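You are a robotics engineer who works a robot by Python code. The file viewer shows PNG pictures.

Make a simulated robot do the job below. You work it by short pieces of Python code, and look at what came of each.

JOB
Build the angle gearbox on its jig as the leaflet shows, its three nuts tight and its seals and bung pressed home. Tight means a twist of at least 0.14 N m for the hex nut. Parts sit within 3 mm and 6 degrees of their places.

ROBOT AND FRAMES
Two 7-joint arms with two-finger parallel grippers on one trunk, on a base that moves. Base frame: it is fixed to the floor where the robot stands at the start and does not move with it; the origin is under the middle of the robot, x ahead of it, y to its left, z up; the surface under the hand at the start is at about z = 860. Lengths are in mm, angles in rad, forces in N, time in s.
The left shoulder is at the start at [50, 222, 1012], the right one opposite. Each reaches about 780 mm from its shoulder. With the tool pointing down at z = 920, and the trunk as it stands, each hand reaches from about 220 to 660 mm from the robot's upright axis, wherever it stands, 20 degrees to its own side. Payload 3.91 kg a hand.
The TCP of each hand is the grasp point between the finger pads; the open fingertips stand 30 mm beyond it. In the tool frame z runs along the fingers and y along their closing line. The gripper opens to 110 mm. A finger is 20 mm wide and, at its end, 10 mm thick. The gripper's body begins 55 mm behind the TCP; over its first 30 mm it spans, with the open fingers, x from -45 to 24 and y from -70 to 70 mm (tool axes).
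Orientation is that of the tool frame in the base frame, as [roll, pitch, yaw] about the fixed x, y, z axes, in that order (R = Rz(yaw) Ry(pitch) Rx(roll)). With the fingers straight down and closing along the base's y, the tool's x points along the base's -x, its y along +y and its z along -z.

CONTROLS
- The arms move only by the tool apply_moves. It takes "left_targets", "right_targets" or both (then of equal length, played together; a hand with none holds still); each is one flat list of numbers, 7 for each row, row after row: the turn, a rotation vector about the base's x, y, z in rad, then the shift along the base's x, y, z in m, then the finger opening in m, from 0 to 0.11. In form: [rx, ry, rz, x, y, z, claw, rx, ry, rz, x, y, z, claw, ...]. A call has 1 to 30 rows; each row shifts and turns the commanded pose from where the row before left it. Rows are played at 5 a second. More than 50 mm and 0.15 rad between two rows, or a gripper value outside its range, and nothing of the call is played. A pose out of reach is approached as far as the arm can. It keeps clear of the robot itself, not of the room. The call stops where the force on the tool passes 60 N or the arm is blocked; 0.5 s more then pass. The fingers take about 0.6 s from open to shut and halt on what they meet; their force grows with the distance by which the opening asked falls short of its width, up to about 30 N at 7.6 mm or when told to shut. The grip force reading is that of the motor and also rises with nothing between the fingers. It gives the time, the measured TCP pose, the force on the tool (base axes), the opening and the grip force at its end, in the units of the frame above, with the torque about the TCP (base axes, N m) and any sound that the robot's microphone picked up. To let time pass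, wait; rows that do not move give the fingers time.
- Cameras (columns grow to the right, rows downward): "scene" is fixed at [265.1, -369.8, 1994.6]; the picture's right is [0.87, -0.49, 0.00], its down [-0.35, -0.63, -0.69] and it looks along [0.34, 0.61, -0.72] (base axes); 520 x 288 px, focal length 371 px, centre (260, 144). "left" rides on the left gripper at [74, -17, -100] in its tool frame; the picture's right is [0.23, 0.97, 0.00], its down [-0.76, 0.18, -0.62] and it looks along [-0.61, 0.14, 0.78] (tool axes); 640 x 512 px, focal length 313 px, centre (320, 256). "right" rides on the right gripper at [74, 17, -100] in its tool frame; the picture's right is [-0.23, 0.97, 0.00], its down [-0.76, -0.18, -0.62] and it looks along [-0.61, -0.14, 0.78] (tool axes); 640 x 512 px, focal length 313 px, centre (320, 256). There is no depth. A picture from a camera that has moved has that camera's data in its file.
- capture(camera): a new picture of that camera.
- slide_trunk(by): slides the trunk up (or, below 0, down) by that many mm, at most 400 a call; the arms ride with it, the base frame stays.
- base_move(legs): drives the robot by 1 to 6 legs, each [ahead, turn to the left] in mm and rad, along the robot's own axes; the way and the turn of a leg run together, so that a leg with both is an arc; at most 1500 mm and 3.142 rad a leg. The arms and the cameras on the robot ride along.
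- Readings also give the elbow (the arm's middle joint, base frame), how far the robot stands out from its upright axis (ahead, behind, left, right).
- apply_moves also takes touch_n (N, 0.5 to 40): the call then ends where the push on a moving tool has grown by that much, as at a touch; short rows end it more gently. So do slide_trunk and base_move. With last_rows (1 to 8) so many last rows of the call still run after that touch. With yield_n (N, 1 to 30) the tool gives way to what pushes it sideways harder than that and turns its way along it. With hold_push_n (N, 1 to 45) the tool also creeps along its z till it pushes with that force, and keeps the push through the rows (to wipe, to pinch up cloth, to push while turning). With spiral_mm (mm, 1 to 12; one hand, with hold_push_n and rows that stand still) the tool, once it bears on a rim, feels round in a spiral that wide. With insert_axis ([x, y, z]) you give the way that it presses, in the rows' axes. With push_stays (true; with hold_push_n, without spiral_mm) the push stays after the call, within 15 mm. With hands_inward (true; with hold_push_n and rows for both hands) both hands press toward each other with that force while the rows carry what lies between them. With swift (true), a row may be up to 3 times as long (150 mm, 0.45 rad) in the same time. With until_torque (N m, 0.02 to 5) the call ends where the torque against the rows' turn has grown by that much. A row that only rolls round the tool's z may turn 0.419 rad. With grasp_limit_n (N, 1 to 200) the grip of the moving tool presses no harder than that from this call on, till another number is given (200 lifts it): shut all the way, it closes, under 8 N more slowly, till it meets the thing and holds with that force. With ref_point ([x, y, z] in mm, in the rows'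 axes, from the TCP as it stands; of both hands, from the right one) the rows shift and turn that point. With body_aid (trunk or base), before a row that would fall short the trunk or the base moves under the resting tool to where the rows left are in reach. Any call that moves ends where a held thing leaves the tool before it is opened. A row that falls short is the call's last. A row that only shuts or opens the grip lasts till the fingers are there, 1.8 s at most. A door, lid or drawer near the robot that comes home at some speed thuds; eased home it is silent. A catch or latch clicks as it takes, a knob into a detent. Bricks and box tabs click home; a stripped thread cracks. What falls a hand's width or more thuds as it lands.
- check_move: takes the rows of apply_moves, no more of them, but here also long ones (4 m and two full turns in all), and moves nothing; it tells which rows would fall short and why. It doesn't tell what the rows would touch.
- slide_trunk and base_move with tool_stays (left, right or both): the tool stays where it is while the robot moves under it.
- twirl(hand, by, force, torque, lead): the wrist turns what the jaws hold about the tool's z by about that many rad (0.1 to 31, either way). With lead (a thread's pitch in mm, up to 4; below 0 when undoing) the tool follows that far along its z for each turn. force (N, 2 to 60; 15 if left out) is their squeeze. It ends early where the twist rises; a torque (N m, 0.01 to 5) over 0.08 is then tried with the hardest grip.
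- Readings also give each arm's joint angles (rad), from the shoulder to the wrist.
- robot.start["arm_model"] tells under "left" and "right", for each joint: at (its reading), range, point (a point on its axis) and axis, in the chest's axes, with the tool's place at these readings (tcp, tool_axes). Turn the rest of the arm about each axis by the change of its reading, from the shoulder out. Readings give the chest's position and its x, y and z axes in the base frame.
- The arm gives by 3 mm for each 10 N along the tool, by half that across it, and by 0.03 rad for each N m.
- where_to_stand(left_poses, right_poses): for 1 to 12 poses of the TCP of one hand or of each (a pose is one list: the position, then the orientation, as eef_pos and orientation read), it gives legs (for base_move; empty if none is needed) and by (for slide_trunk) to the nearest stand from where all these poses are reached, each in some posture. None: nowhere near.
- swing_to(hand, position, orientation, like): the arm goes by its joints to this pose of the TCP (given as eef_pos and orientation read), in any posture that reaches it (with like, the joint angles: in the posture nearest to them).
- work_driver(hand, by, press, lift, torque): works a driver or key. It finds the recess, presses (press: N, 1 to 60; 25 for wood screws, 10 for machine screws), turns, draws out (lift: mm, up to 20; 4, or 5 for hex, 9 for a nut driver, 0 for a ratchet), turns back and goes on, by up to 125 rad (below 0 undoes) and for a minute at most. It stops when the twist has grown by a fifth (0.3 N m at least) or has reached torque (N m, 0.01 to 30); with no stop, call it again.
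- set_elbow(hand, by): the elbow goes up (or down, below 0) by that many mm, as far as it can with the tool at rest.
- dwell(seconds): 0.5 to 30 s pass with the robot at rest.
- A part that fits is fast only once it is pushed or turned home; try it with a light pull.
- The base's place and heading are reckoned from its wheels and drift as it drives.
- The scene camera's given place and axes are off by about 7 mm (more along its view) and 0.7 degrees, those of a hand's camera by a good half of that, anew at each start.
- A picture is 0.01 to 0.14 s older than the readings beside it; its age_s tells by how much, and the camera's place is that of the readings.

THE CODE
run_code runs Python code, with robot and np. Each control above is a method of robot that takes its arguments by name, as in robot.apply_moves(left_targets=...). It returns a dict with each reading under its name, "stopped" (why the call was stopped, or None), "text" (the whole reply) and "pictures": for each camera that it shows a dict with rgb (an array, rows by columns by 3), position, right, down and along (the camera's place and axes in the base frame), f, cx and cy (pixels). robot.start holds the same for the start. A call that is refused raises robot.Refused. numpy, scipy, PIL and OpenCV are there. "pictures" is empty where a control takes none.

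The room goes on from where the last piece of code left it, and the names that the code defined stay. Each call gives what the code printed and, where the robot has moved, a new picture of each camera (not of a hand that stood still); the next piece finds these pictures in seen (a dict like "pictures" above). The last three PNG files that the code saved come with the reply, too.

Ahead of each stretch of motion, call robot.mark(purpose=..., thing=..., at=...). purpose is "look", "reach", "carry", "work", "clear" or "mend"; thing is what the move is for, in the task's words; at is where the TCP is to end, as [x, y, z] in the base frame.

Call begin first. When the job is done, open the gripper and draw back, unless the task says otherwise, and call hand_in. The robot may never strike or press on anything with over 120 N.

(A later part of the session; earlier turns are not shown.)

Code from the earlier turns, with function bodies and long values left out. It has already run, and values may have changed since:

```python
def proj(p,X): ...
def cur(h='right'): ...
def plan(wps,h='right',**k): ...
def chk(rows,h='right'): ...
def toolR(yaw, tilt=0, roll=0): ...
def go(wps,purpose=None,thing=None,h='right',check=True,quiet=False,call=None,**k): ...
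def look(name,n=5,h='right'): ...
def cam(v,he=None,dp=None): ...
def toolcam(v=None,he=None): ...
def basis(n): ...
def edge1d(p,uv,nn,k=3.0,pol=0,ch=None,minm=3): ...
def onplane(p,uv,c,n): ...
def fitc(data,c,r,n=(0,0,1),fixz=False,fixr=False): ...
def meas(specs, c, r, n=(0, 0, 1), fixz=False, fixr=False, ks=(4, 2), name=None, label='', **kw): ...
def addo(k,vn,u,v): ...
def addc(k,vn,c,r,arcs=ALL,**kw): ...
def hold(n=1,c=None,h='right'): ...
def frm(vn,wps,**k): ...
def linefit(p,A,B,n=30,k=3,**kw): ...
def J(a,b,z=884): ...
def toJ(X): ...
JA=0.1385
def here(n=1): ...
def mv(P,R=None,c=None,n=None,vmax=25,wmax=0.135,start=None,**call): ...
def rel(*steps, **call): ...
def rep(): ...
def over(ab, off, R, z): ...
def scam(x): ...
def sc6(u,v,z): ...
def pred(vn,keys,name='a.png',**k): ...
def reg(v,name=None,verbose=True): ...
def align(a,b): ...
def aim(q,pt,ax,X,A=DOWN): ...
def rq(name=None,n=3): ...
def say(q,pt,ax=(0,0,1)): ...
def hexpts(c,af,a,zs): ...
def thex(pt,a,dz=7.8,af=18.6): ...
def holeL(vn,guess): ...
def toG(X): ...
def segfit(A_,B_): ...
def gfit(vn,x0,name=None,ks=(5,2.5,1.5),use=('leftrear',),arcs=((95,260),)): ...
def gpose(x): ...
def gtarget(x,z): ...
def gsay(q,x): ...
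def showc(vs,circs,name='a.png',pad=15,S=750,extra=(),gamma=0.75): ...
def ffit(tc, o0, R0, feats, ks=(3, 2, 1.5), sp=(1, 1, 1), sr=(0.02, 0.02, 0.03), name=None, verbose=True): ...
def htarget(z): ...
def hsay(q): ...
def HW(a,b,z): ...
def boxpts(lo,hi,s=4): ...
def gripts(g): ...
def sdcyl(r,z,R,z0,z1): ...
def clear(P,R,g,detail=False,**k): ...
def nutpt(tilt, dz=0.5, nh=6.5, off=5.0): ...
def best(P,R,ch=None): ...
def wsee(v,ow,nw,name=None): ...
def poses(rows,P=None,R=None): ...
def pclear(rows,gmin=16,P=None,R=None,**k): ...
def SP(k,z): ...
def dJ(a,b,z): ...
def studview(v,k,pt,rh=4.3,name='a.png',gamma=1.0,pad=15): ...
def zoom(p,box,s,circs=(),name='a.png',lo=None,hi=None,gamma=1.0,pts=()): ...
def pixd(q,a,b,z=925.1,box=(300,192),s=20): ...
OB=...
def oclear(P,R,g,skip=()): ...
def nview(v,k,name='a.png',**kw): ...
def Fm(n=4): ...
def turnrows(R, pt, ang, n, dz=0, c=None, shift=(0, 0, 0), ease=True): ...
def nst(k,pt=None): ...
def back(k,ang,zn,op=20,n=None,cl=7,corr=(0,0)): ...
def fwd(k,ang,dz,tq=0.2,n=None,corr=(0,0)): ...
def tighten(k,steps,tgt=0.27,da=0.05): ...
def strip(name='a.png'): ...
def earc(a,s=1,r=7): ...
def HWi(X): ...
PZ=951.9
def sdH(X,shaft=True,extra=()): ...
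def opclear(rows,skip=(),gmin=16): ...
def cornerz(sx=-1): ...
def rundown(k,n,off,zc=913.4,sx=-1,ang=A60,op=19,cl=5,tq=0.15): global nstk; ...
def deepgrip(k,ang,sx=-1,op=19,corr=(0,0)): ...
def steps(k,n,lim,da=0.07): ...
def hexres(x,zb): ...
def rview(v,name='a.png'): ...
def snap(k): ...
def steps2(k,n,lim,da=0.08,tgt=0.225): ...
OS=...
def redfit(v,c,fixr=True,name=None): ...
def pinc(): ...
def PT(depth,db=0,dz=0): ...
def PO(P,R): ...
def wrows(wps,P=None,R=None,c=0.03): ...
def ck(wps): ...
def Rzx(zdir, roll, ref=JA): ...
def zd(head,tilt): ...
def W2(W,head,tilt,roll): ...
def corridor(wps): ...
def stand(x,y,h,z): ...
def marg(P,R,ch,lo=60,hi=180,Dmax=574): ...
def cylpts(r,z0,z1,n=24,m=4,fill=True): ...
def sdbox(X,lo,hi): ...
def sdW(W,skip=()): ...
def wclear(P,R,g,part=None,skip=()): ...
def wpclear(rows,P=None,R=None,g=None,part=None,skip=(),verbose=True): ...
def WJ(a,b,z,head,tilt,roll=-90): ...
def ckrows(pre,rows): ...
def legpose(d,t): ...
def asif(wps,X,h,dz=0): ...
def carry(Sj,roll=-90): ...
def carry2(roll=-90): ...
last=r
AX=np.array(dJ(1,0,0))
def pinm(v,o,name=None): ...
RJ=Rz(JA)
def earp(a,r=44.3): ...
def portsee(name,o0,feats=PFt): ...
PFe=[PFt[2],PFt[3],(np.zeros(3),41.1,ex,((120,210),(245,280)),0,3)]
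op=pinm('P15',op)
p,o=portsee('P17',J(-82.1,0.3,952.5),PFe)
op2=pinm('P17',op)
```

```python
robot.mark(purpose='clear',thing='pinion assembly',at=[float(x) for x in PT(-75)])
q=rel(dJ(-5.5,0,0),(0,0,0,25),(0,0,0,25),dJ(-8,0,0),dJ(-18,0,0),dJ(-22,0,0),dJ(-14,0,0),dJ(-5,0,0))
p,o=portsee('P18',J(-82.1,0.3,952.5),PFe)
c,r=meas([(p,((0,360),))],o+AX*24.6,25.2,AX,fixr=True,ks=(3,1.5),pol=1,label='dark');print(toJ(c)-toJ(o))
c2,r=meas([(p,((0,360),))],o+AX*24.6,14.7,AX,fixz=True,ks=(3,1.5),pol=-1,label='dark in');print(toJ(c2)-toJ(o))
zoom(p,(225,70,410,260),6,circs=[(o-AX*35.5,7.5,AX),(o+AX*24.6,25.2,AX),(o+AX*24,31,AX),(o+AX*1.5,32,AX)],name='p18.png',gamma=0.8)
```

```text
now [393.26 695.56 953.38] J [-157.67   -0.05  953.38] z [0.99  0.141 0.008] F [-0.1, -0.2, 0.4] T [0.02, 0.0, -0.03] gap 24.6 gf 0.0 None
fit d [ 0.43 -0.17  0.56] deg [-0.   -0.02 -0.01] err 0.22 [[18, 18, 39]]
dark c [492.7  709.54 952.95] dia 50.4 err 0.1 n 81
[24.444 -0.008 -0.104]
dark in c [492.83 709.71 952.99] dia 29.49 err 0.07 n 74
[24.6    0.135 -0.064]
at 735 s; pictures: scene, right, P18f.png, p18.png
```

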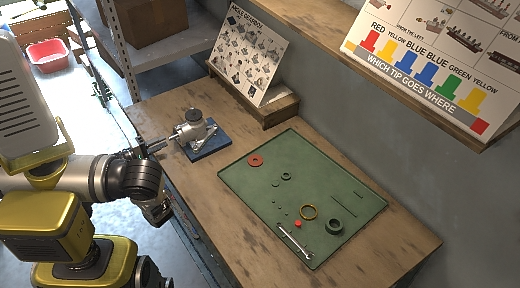

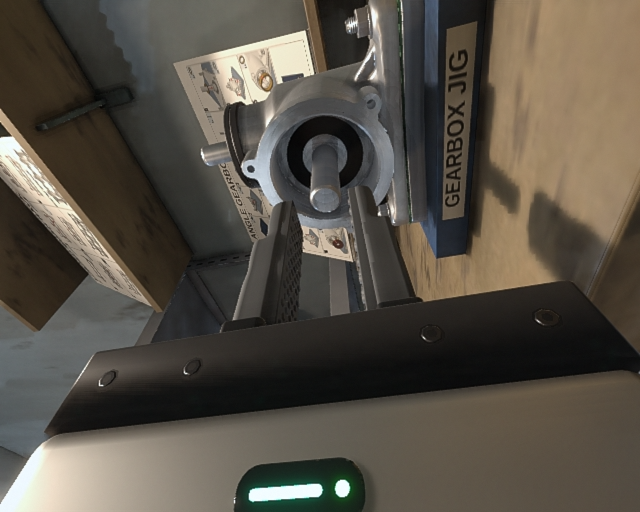

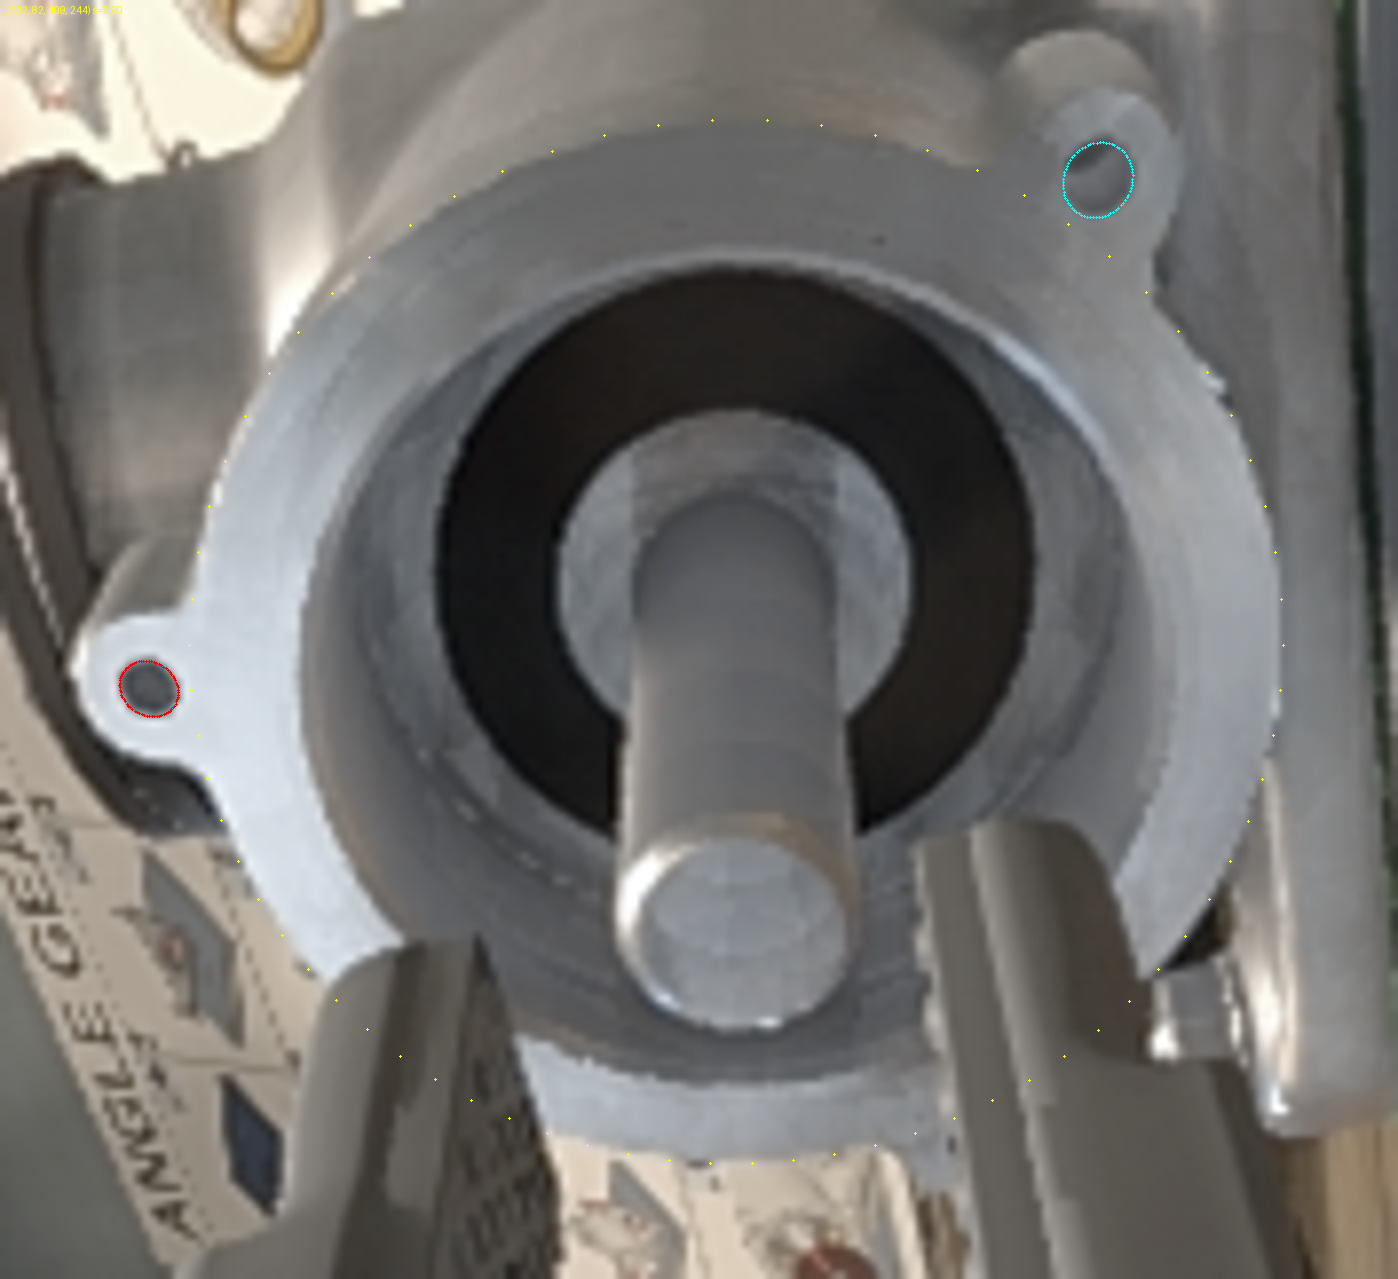

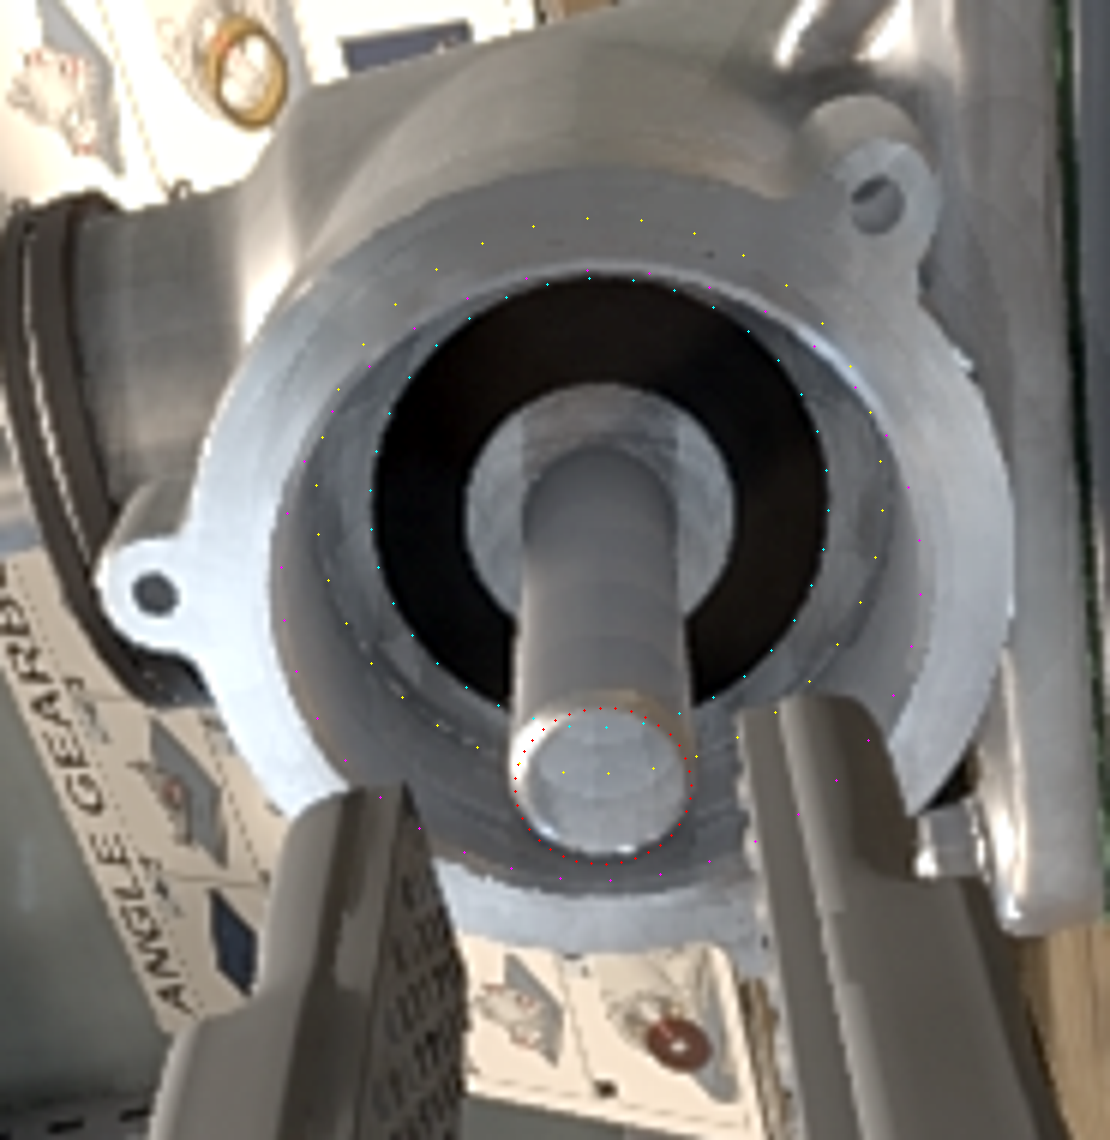

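```python
RG=np.array([781.,212.,875.])
vs=['P1','P4','P6','P10','P11','N2','N4','W9','W12','N35','N36']
ok=[]
for v in vs:
    p=cam(v);uv=proj(p,RG[None])[0];print(v,uv.round(),end='; ')
showc(['P1','P4','P10','N2','W12','N36'],[(RG,31,(0,0,1)),(RG,27,(0,0,1)),(RG-[0,0,11.7],31,(0,0,1))],'ring.png',S=620,pad=12,gamma=0.8)
```

```text
P1 [386. 235.]; P4 [383. 229.]; P6 [391. 244.]; P10 [400. 272.]; P11 [390. 241.]; N2 [329.  83.]; N4 [308.  95.]; W9 [145. 180.]; W12 [142. 168.]; N35 [425. 249.]; N36 [435. 271.];
at 735 s; pictures: ring.png
```

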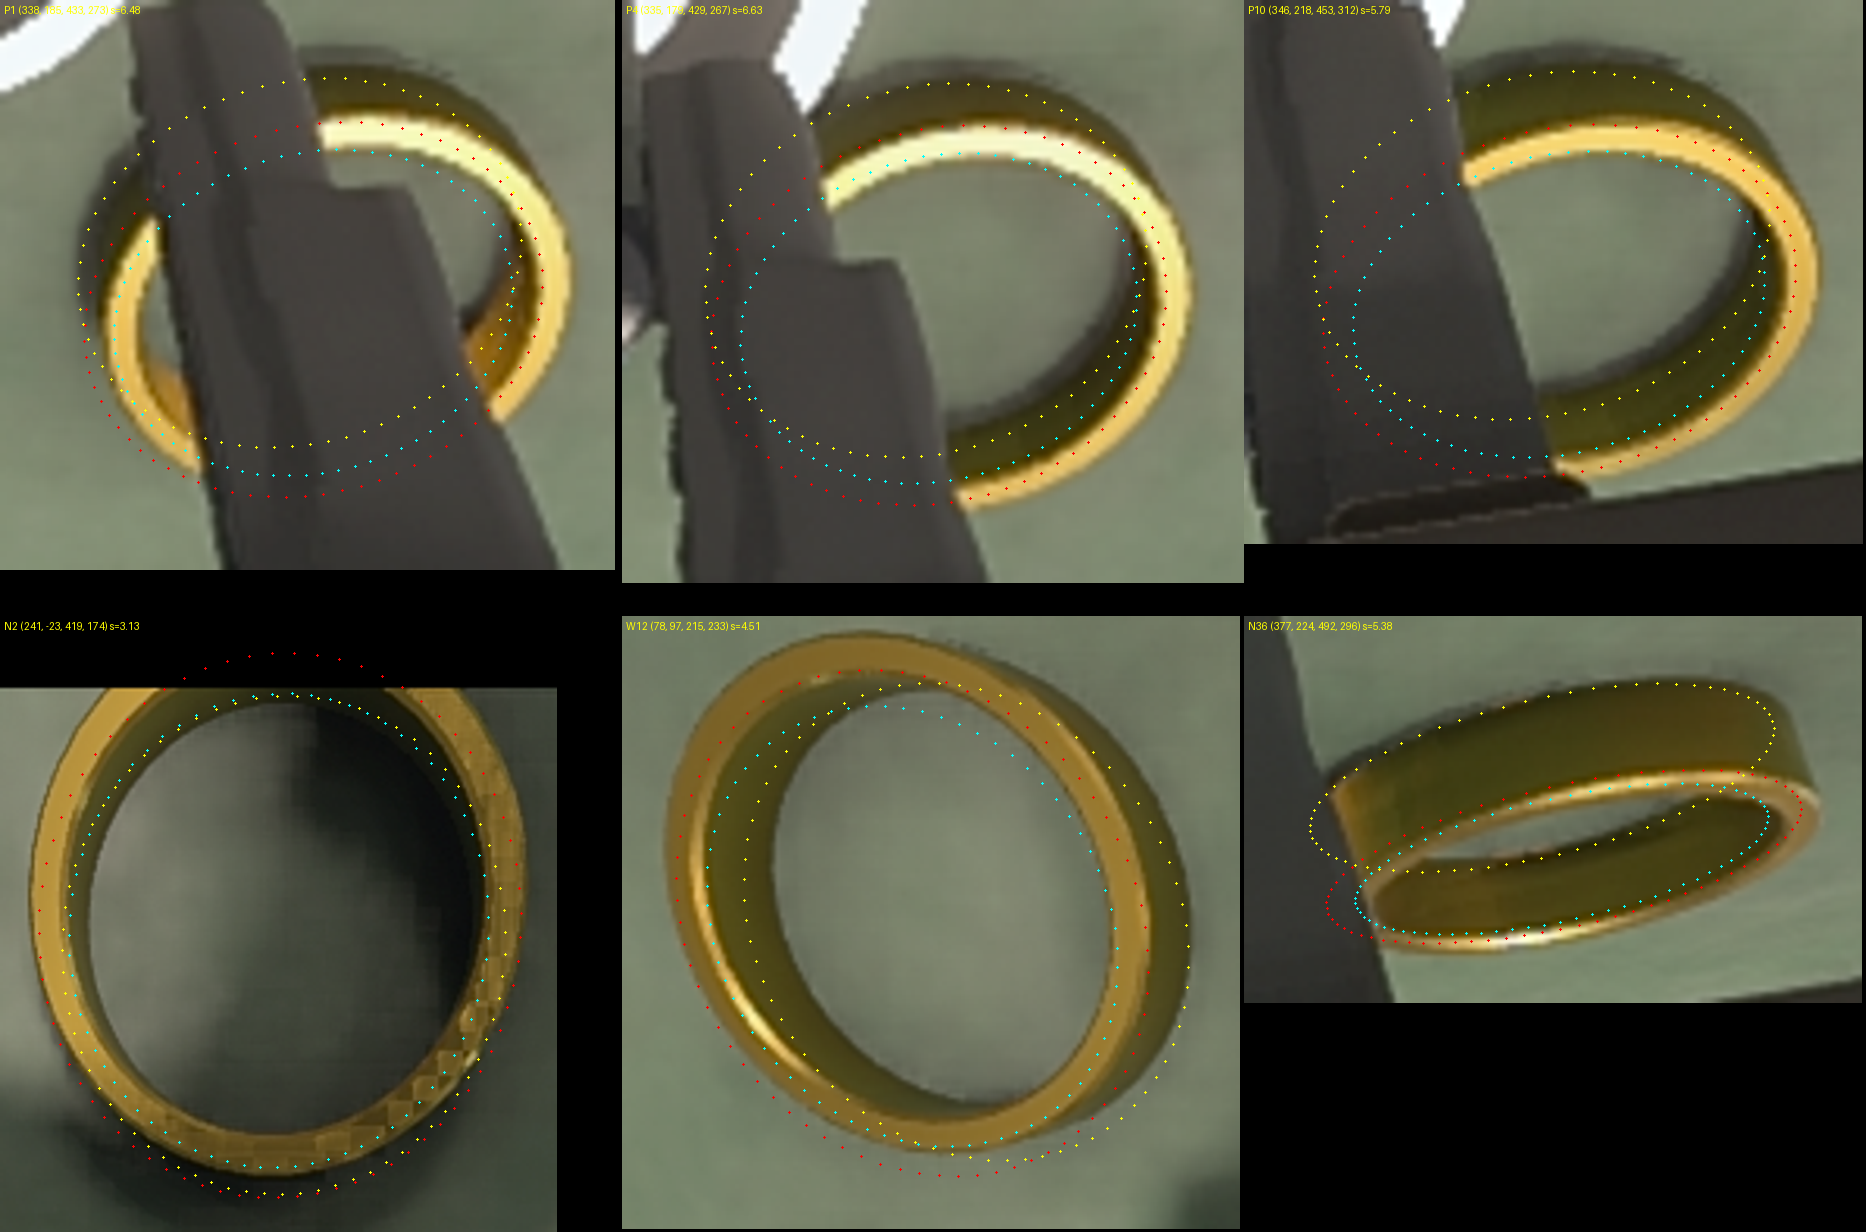

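```python
RG=np.array([777.8,211.7,876.3])
sp_=[(v,((0,360),)) for v in ['N2','W12','W9','N4','P1','P4','P10']]
ci,ri=meas(sp_,RG,27.3,ks=(3,2,1.5),ch=[1,0,-0.5],pol=1,label='inner')
co,ro=meas(sp_,RG,31.5,ks=(3,2,1.5),ch=[1,0,-0.5],pol=-1,label='outer')
showc(['P1','N2','W12'],[(co,ro,(0,0,1)),(ci,ri,(0,0,1)),([co[0],co[1],863.3],ro,(0,0,1))],'ring2.png',S=620,pad=12,gamma=0.8)
RG=(ci+co)/2
OB['ring']=[(RG[0],RG[1],32,863,877)];OB['bung']=[(718,180,11.5,863,889)];OB['oseal']=[(OS[0],OS[1],32,863,874)]
_sdH=sdH
def pinshaft(X): return sdcyl(np.hypot(X[:,1],X[:,2]-PZ),X[:,0],7.6,-120,-60)
def sdH(X,shaft=True,extra=()): return np.minimum(_sdH(X,shaft,extra),pinshaft(X))
def backw(roll=-90): return [(PT(-88,-40,8),toolR(JA+0.04,np.pi/2,np.radians(roll))),WJ(-345,-125,985,4,88,roll),WJ(-240,-185,1025,4,75,roll),WJ(-70,-270,1080,6,50,roll)]
Rr_=toolR(np.radians(95),0)
wps=[(a,b,22) for a,b in backw()]+[WJ(110,-460,1135,5,12)+(20,),([RG[0],RG[1],935],Rr_,20),([RG[0],RG[1],918],Rr_,20)]
rows=plan(wps);wpclear(rows);chk(rows)
corridor([w[:2] for w in wps])
```

```text
inner c [777.88 210.14 877.7 ] dia 53.01 err 0.5 n 458
outer c [778.06 210.18 877.56] dia 62.17 err 0.49 n 413
{'fing': (11.0, 17), 'body': (57.3, 0), 'wrist': (104.5, 5), 'cam': (79.1, 4), 'D': (274, 511)}
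18 rows: every row is in reach
[385. 655. 960.] z [ 0.98  0.18 -0.  ] sw [-20, -10, 0, 10, 20]
[411. 585. 978.] z [ 0.98  0.21 -0.03] sw [-30, -20, -10, 0, 10, 20]
[517. 539. 976.] z [ 0.95  0.2  -0.26] sw [-20, -10, 0, 10, 20, 30, 40, 50]
[659. 475. 958.] z [ 0.74  0.18 -0.64] sw [-130, -120, -20, -10, 0, 10, 20, 30, 40, 50, 60, 70, 80, 90, 100, 110, 120, 130, 140, 150, 160]
[760. 286. 949.] z [ 0.2   0.05 -0.98] sw [-170, -170, -160, -160, -150, -150, -140, -130, -120, -110, -100, -90, -80, -70, -60, -50, -40, -30, -20, -10, 0, 10, 20, 30, 40, 40, 50, 50, 60, 60, 70, 70, 80, 80, 90, 100, 110, 120, 130, 140, 150, 160, 160]
[778. 210. 935.] z [ 0.  0. -1.] sw [-160, -160, -150, -150, -140, -130, -120, -110, -100, -90, -80, -70, -60, -50, -40, -30, -20, -10, 10, 20, 30, 40, 50, 50, 60, 60, 70, 70, 80, 80, 90, 90, 100, 110, 120, 130, 140, 150, 160, 160]
[778. 210. 918.] z [ 0.  0. -1.] sw [-160, -160, -150, -140, -130, -120, -110, -100, -90, -80, -70, -60, -50, -40, -30, -20, -10, 0, 10, 20, 30, 40, 50, 50, 60, 60, 70, 70, 80, 80, 90, 90, 100, 110, 120, 130, 140, 150, 160, 160]
at 735 s; pictures: scene, ring2.png
```

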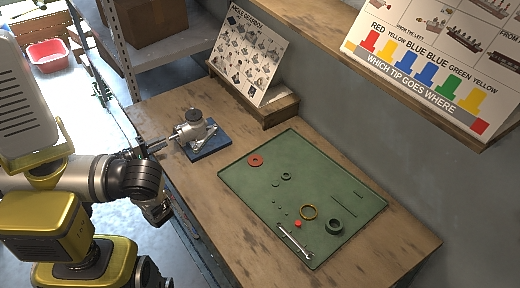

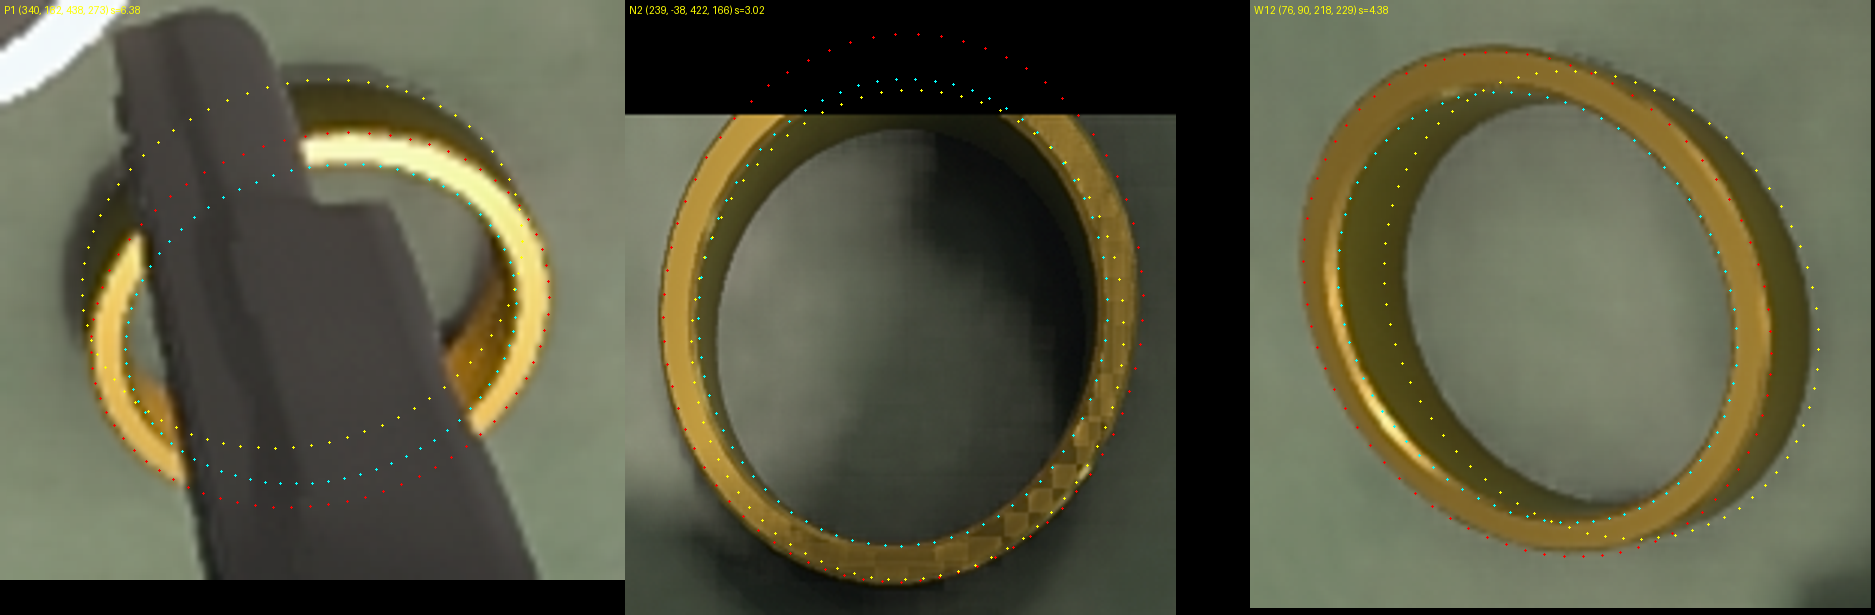

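```python
robot.mark(purpose='reach',thing='brass ring',at=[float(RG[0]),float(RG[1]),895.5])
go(wps)
look('U1');p=cam('U1');print(p['P'],p['R'][:,2])
ci,ri=meas([(p,((0,360),))],RG,26.5,fixz=True,ks=(3,2,1.5),ch=[1,0,-0.5],pol=1,label='inner')
co,ro=meas([(p,((0,360),))],RG,31,fixz=True,ks=(3,2,1.5),ch=[1,0,-0.5],pol=-1,label='outer',name='u1.png')
```

```text
18 rows: every row is in reach
stop: None t 739.1 P [779.1, 208.4, 918.1] z [-0.005 -0.    -1.   ] y [-0.996 -0.086  0.005] F [0.5, 0.7, 0.1] T [-0.05, 0.01, -0.02] gap 20.5 gf 0.0 
   q [-0.414, 1.035, 0.817, 1.152, 0.99, -1.66, -1.349] elb [498.5, 137.2, 1095.9] chest z 1228.3
   > right joints allow a turn about the tool's z of: [5.236, -1.745]
[778.488 209.406 918.229] [-0.005  0.    -1.   ]
inner c [778.91 210.94 877.63] dia 53.97 err 0.2 n 65
outer c [779.28 210.08 877.63] dia 62.79 err 0.18 n 67
at 739 s; pictures: scene, right, u1.png
```

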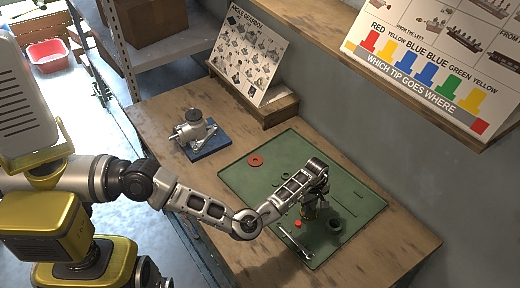

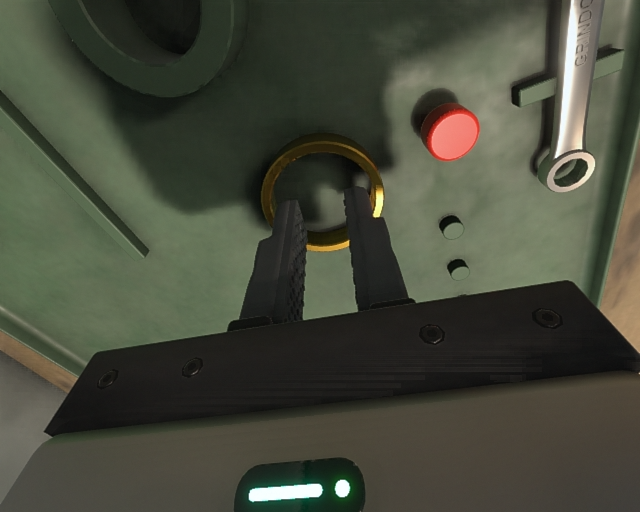

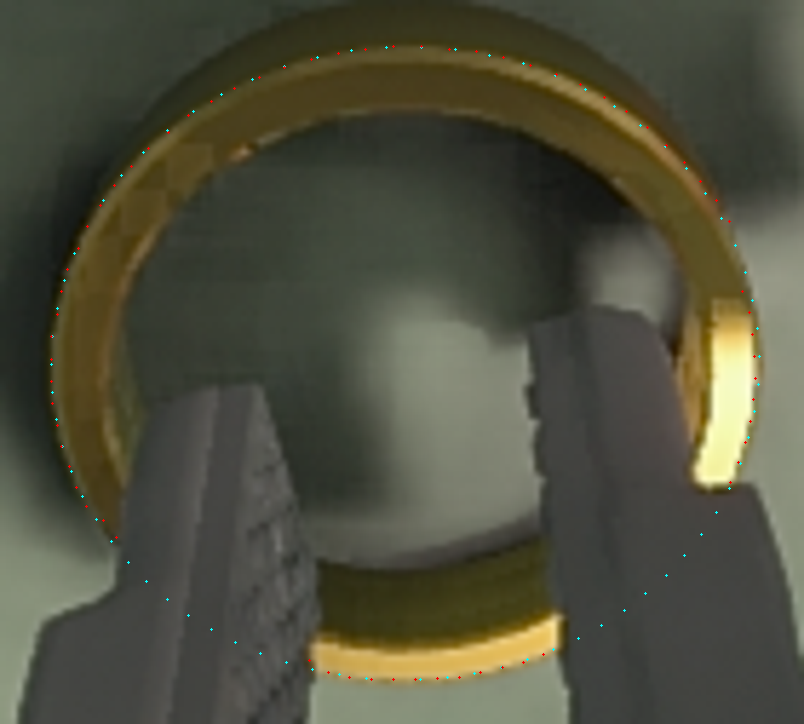

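```python
q=mv([779.2,210.5,895.8],Rr_,20,vmax=12,touch_n=5)
look('U2');p=cam('U2')
co,ro=meas([(p,((0,360),))],co,31.25,fixr=True,ks=(3,2,1.5),ch=[1,0,-0.5],pol=-1,label='outer',name='u2.png')
orr=p['R'].T@(co-p['P']);print(orr.round(2))
```

```text
now [778.5  210.92 894.82] J [ 156.97 -533.24  894.82] z [ 0.003 -0.006 -1.   ] F [-0.1, 0.0, -0.3] T [0.0, -0.01, 0.0] gap 20.5 None
outer c [778.86 209.82 877.16] dia 62.5 err 0.22 n 61
[ 1.01 -0.23 17.67]
at 740 s; pictures: scene, right, u2.png
```

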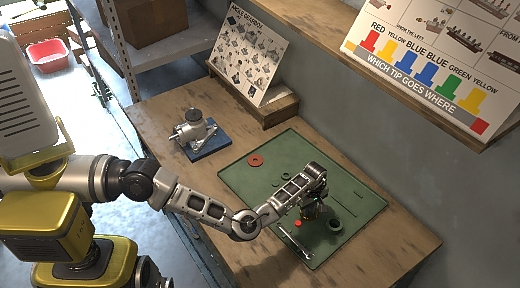

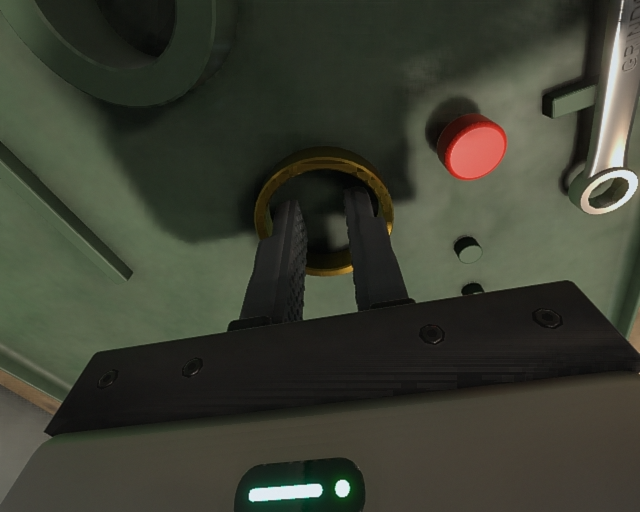

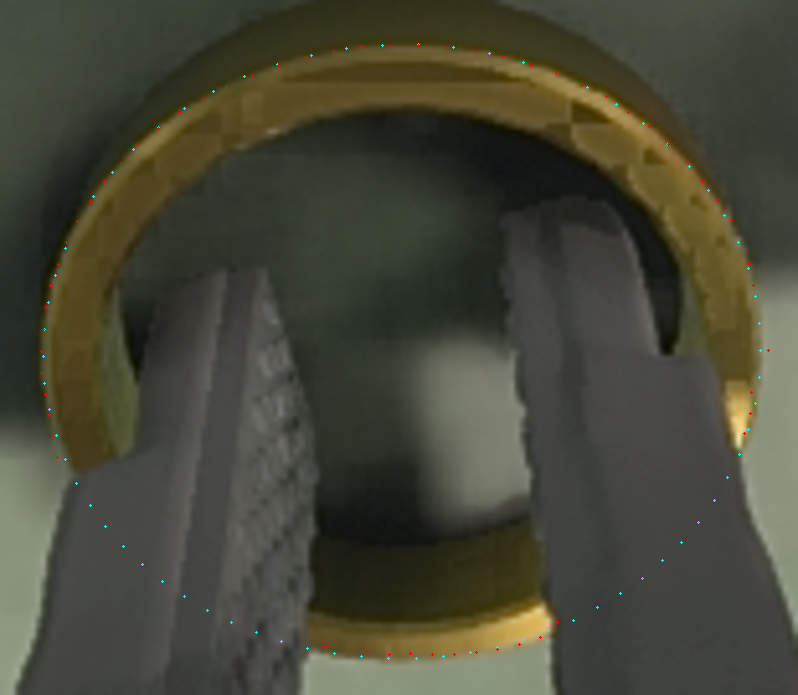

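```python
q=rel((0.1,-0.7,0.2,25),(0,0,0,29),(0,0,0,33),(0,0,0,37),(0,0,0,37),(0,0,0,37))
look('U3');p=cam('U3')
co,ro=meas([(p,((0,360),))],co,31.25,fixr=True,ks=(3,2,1.5),ch=[1,0,-0.5],pol=-1,label='outer',name='u3.png')
orr=p['R'].T@(co-p['P']);print(orr.round(2))
```

```text
now [778.39 210.81 894.87] J [ 156.85 -533.33  894.87] z [ 0.002 -0.006 -1.   ] F [0.8, 0.2, -0.2] T [0.04, -0.03, -0.02] gap 31.4 gf 0.0 None
outer c [778.43 209.56 877.69] dia 62.5 err 0.15 n 61
[ 1.13  0.1  17.18]
at 747 s; pictures: scene, right, u3.png
```

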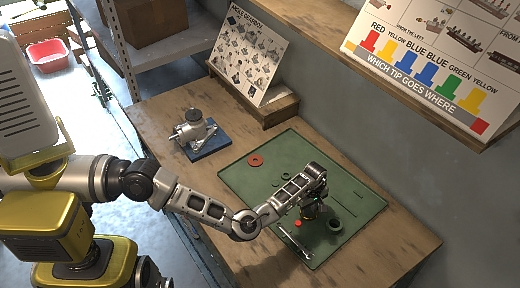

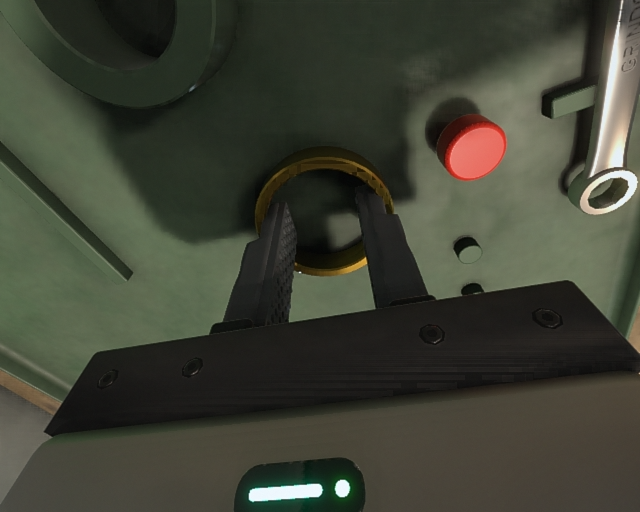

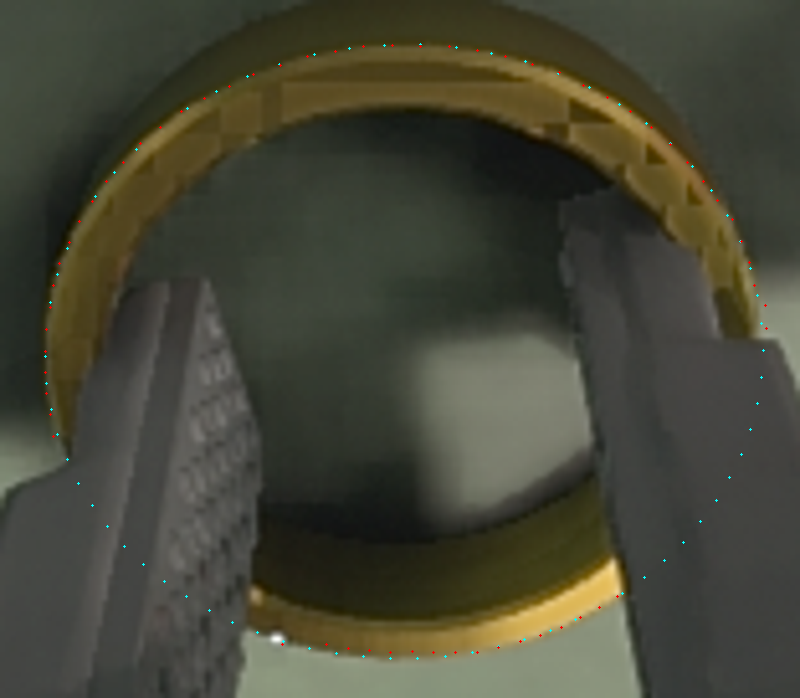

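```python
robot.mark(purpose='carry',thing='brass ring',at=[float(x) for x in PT(-8)])
q=rel((0,0,2),(0,0,4),(0,0,6),(0,0,6),(0,0,3))
look('U4');tc=toolcam('U4')
def ringm(v,o,name=None):
    tc=toolcam(v)
    co,_=meas([(tc,((-65,65),(160,200)))],np.array(o),31.25,fixr=True,ks=(3,2,1.5),ch=[1,0,-0.5],pol=-1,label='ring outer in tool',name=name);return co
orr=ringm('U3',orr);orr=ringm('U4',orr,'u4.png')
RFt=[(np.zeros(3),31.25,np.array([0,0,1.]),((-65,65),(160,200)),0,3),(np.zeros(3),26.9,np.array([0,0,1.]),((-55,55),(160,200)),0,3),(np.array([0,0,14.]),26.9,np.array([0,0,1.]),((160,200),),0,3)]
o,R=ffit(tc,orr,np.eye(3),RFt,ks=(2,1.5),sr=(0.05,0.05,0.001),name='u4f.png');print(o)
```

```text
now [778.86 211.16 917.02] J [ 157.37 -533.06  917.02] z [ 0.003 -0.007 -1.   ] F [-0.7, 0.9, -2.0] T [-0.02, -0.02, 0.01] gap 31.4 gf 0.0 None
ring outer in tool c [ 1.25  0.12 16.93] dia 62.5 err 0.09 n 43
ring outer in tool c [ 1.24  0.11 16.92] dia 62.5 err 0.09 n 43
fit d [-0.21  0.12 -0.3 ] deg [ 0.26 -0.74  0.  ] err 0.39 [[53, 49, 14]]
[ 1.025  0.234 16.613]
at 748 s; pictures: scene, right, u4.png, u4f.png
```

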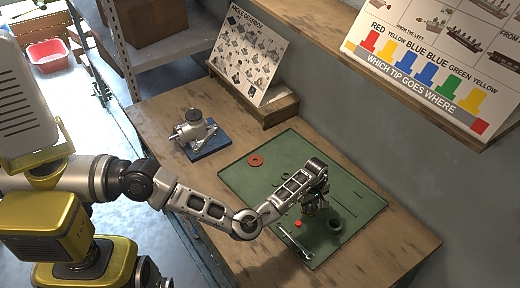

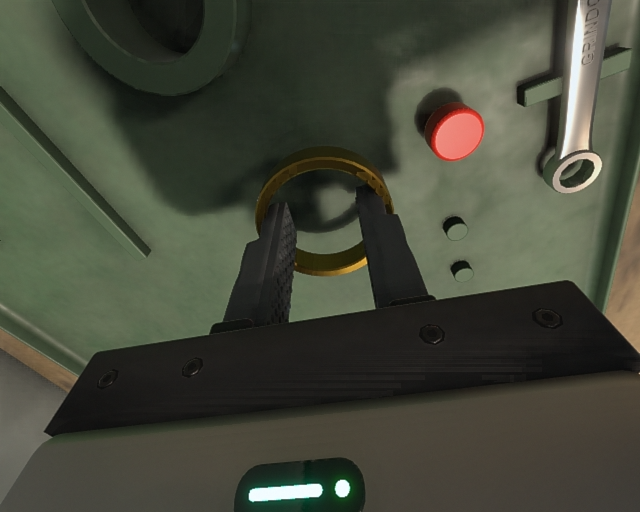

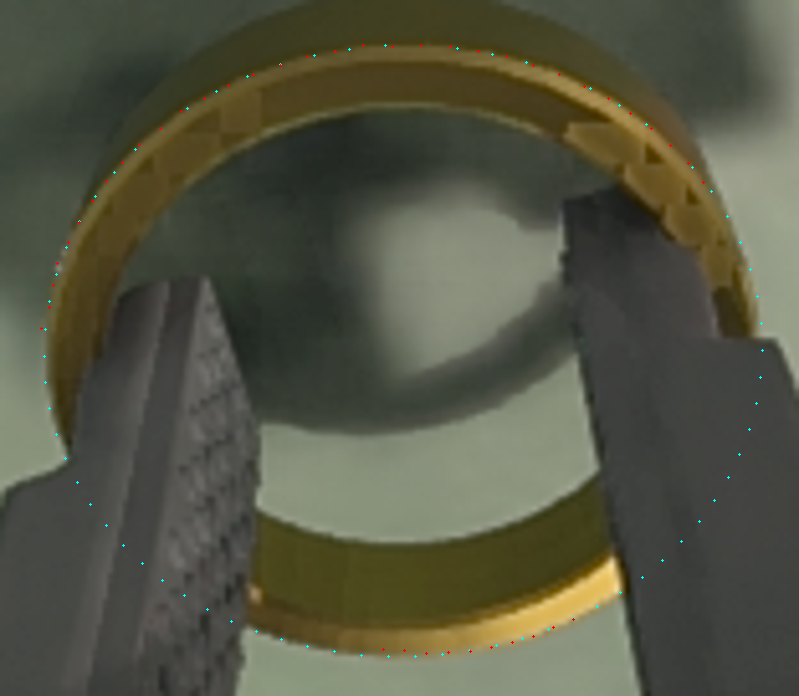

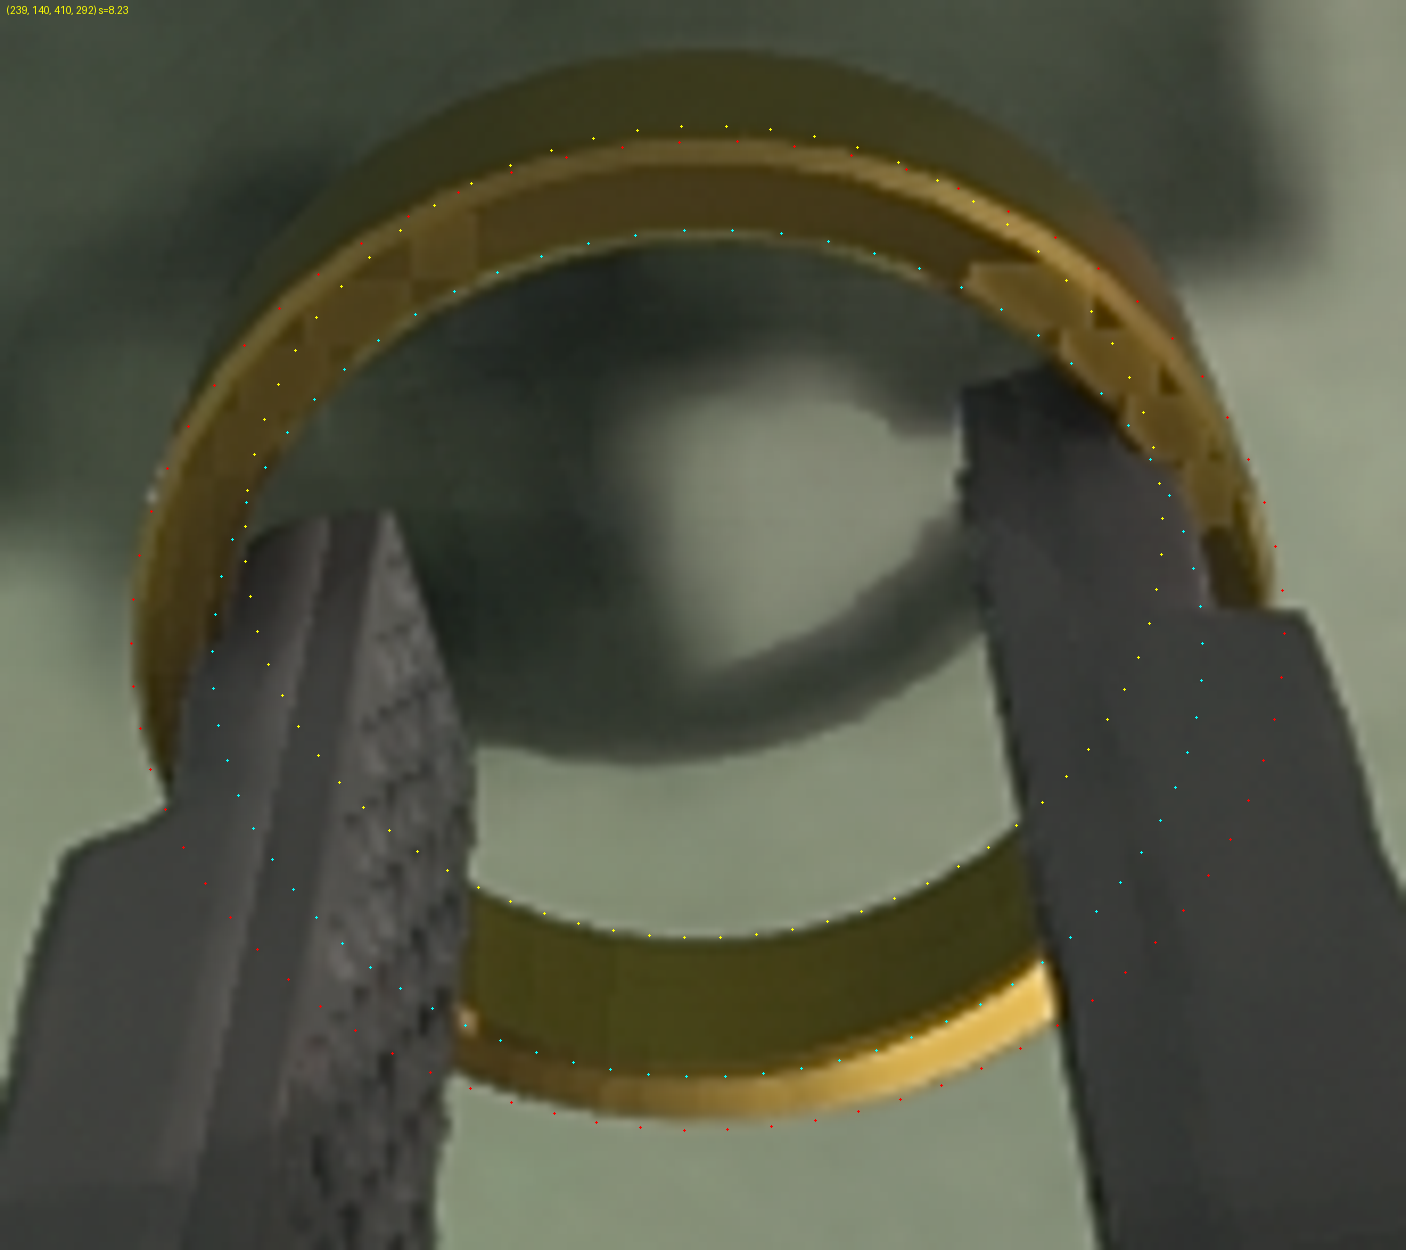

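```python
del OB['ring']
RINGP=cylpts(31.5,17,31.5,fill=False)
PC=J(-82.1,0.4,952.6)
def PT(depth,db=0,dz=0): return PC+dJ(depth,db,dz)
def carry3(roll=-90,end=-78):
    return [WJ(85,-420,1150,12,20,roll),WJ(-70,-260,1080,7,52,roll),WJ(-245,-175,1020,4,77,roll),WJ(-355,-105,978,4,89,roll),(PT(-92,-25,4),toolR(JA+0.025,np.pi/2,np.radians(roll))),(PT(end,0.7),toolR(JA,np.pi/2,np.radians(roll)))]
P0,R0_=cur()
wps=[(P0+[-6,20,30],None,None)]+[(a,b,None) for a,b in carry3()]
rows=plan(wps,vmax=40,wmax=0.12);wpclear(rows,g=31,part=RINGP)
go(wps,vmax=40,wmax=0.12)
p,o=portsee('U5',PC,PFe)
orr2=ringm('U5',orr,'u5.png')
print('port',toJ(o).round(2),'ring',toJ(p['P']+p['R']@orr).round(2),(RJ.T@p['R'][:,2]).round(4))
```

```text
{'fing': (13.1, 19), 'body': (56.4, 19), 'wrist': (102.7, 13), 'cam': (76.9, 14), 'part': (17.7, 18), 'D': (280, 507)}
20 rows: every row is in reach
stop: None t 752.7 P [388.0, 696.4, 951.4] z [ 0.99   0.14  -0.001] y [-0.001 -0.001 -1.   ] F [0.2, 0.6, -0.9] T [0.03, 0.0, -0.01] gap 29.0 gf 0.1 
   q [0.274, -0.059, -0.878, 1.442, -1.419, -1.812, -0.096] elb [302.3, 404.1, 943.6] chest z 1227.0
   > right joints allow a turn about the tool's z of: [0.175, -2.967]
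fit d [-0.08  0.   -0.22] deg [ 0.07 -0.01 -0.02] err 0.21 [[18, 18, 39]]
ring outer in tool c [ 1.48  0.06 17.11] dia 62.5 err 0.09 n 33
port [-82.18   0.41 952.38] ring [-145.3     0.47  951.58] [ 1.     0.003 -0.001]
at 753 s; pictures: scene, right, U5f.png, u5.png
```

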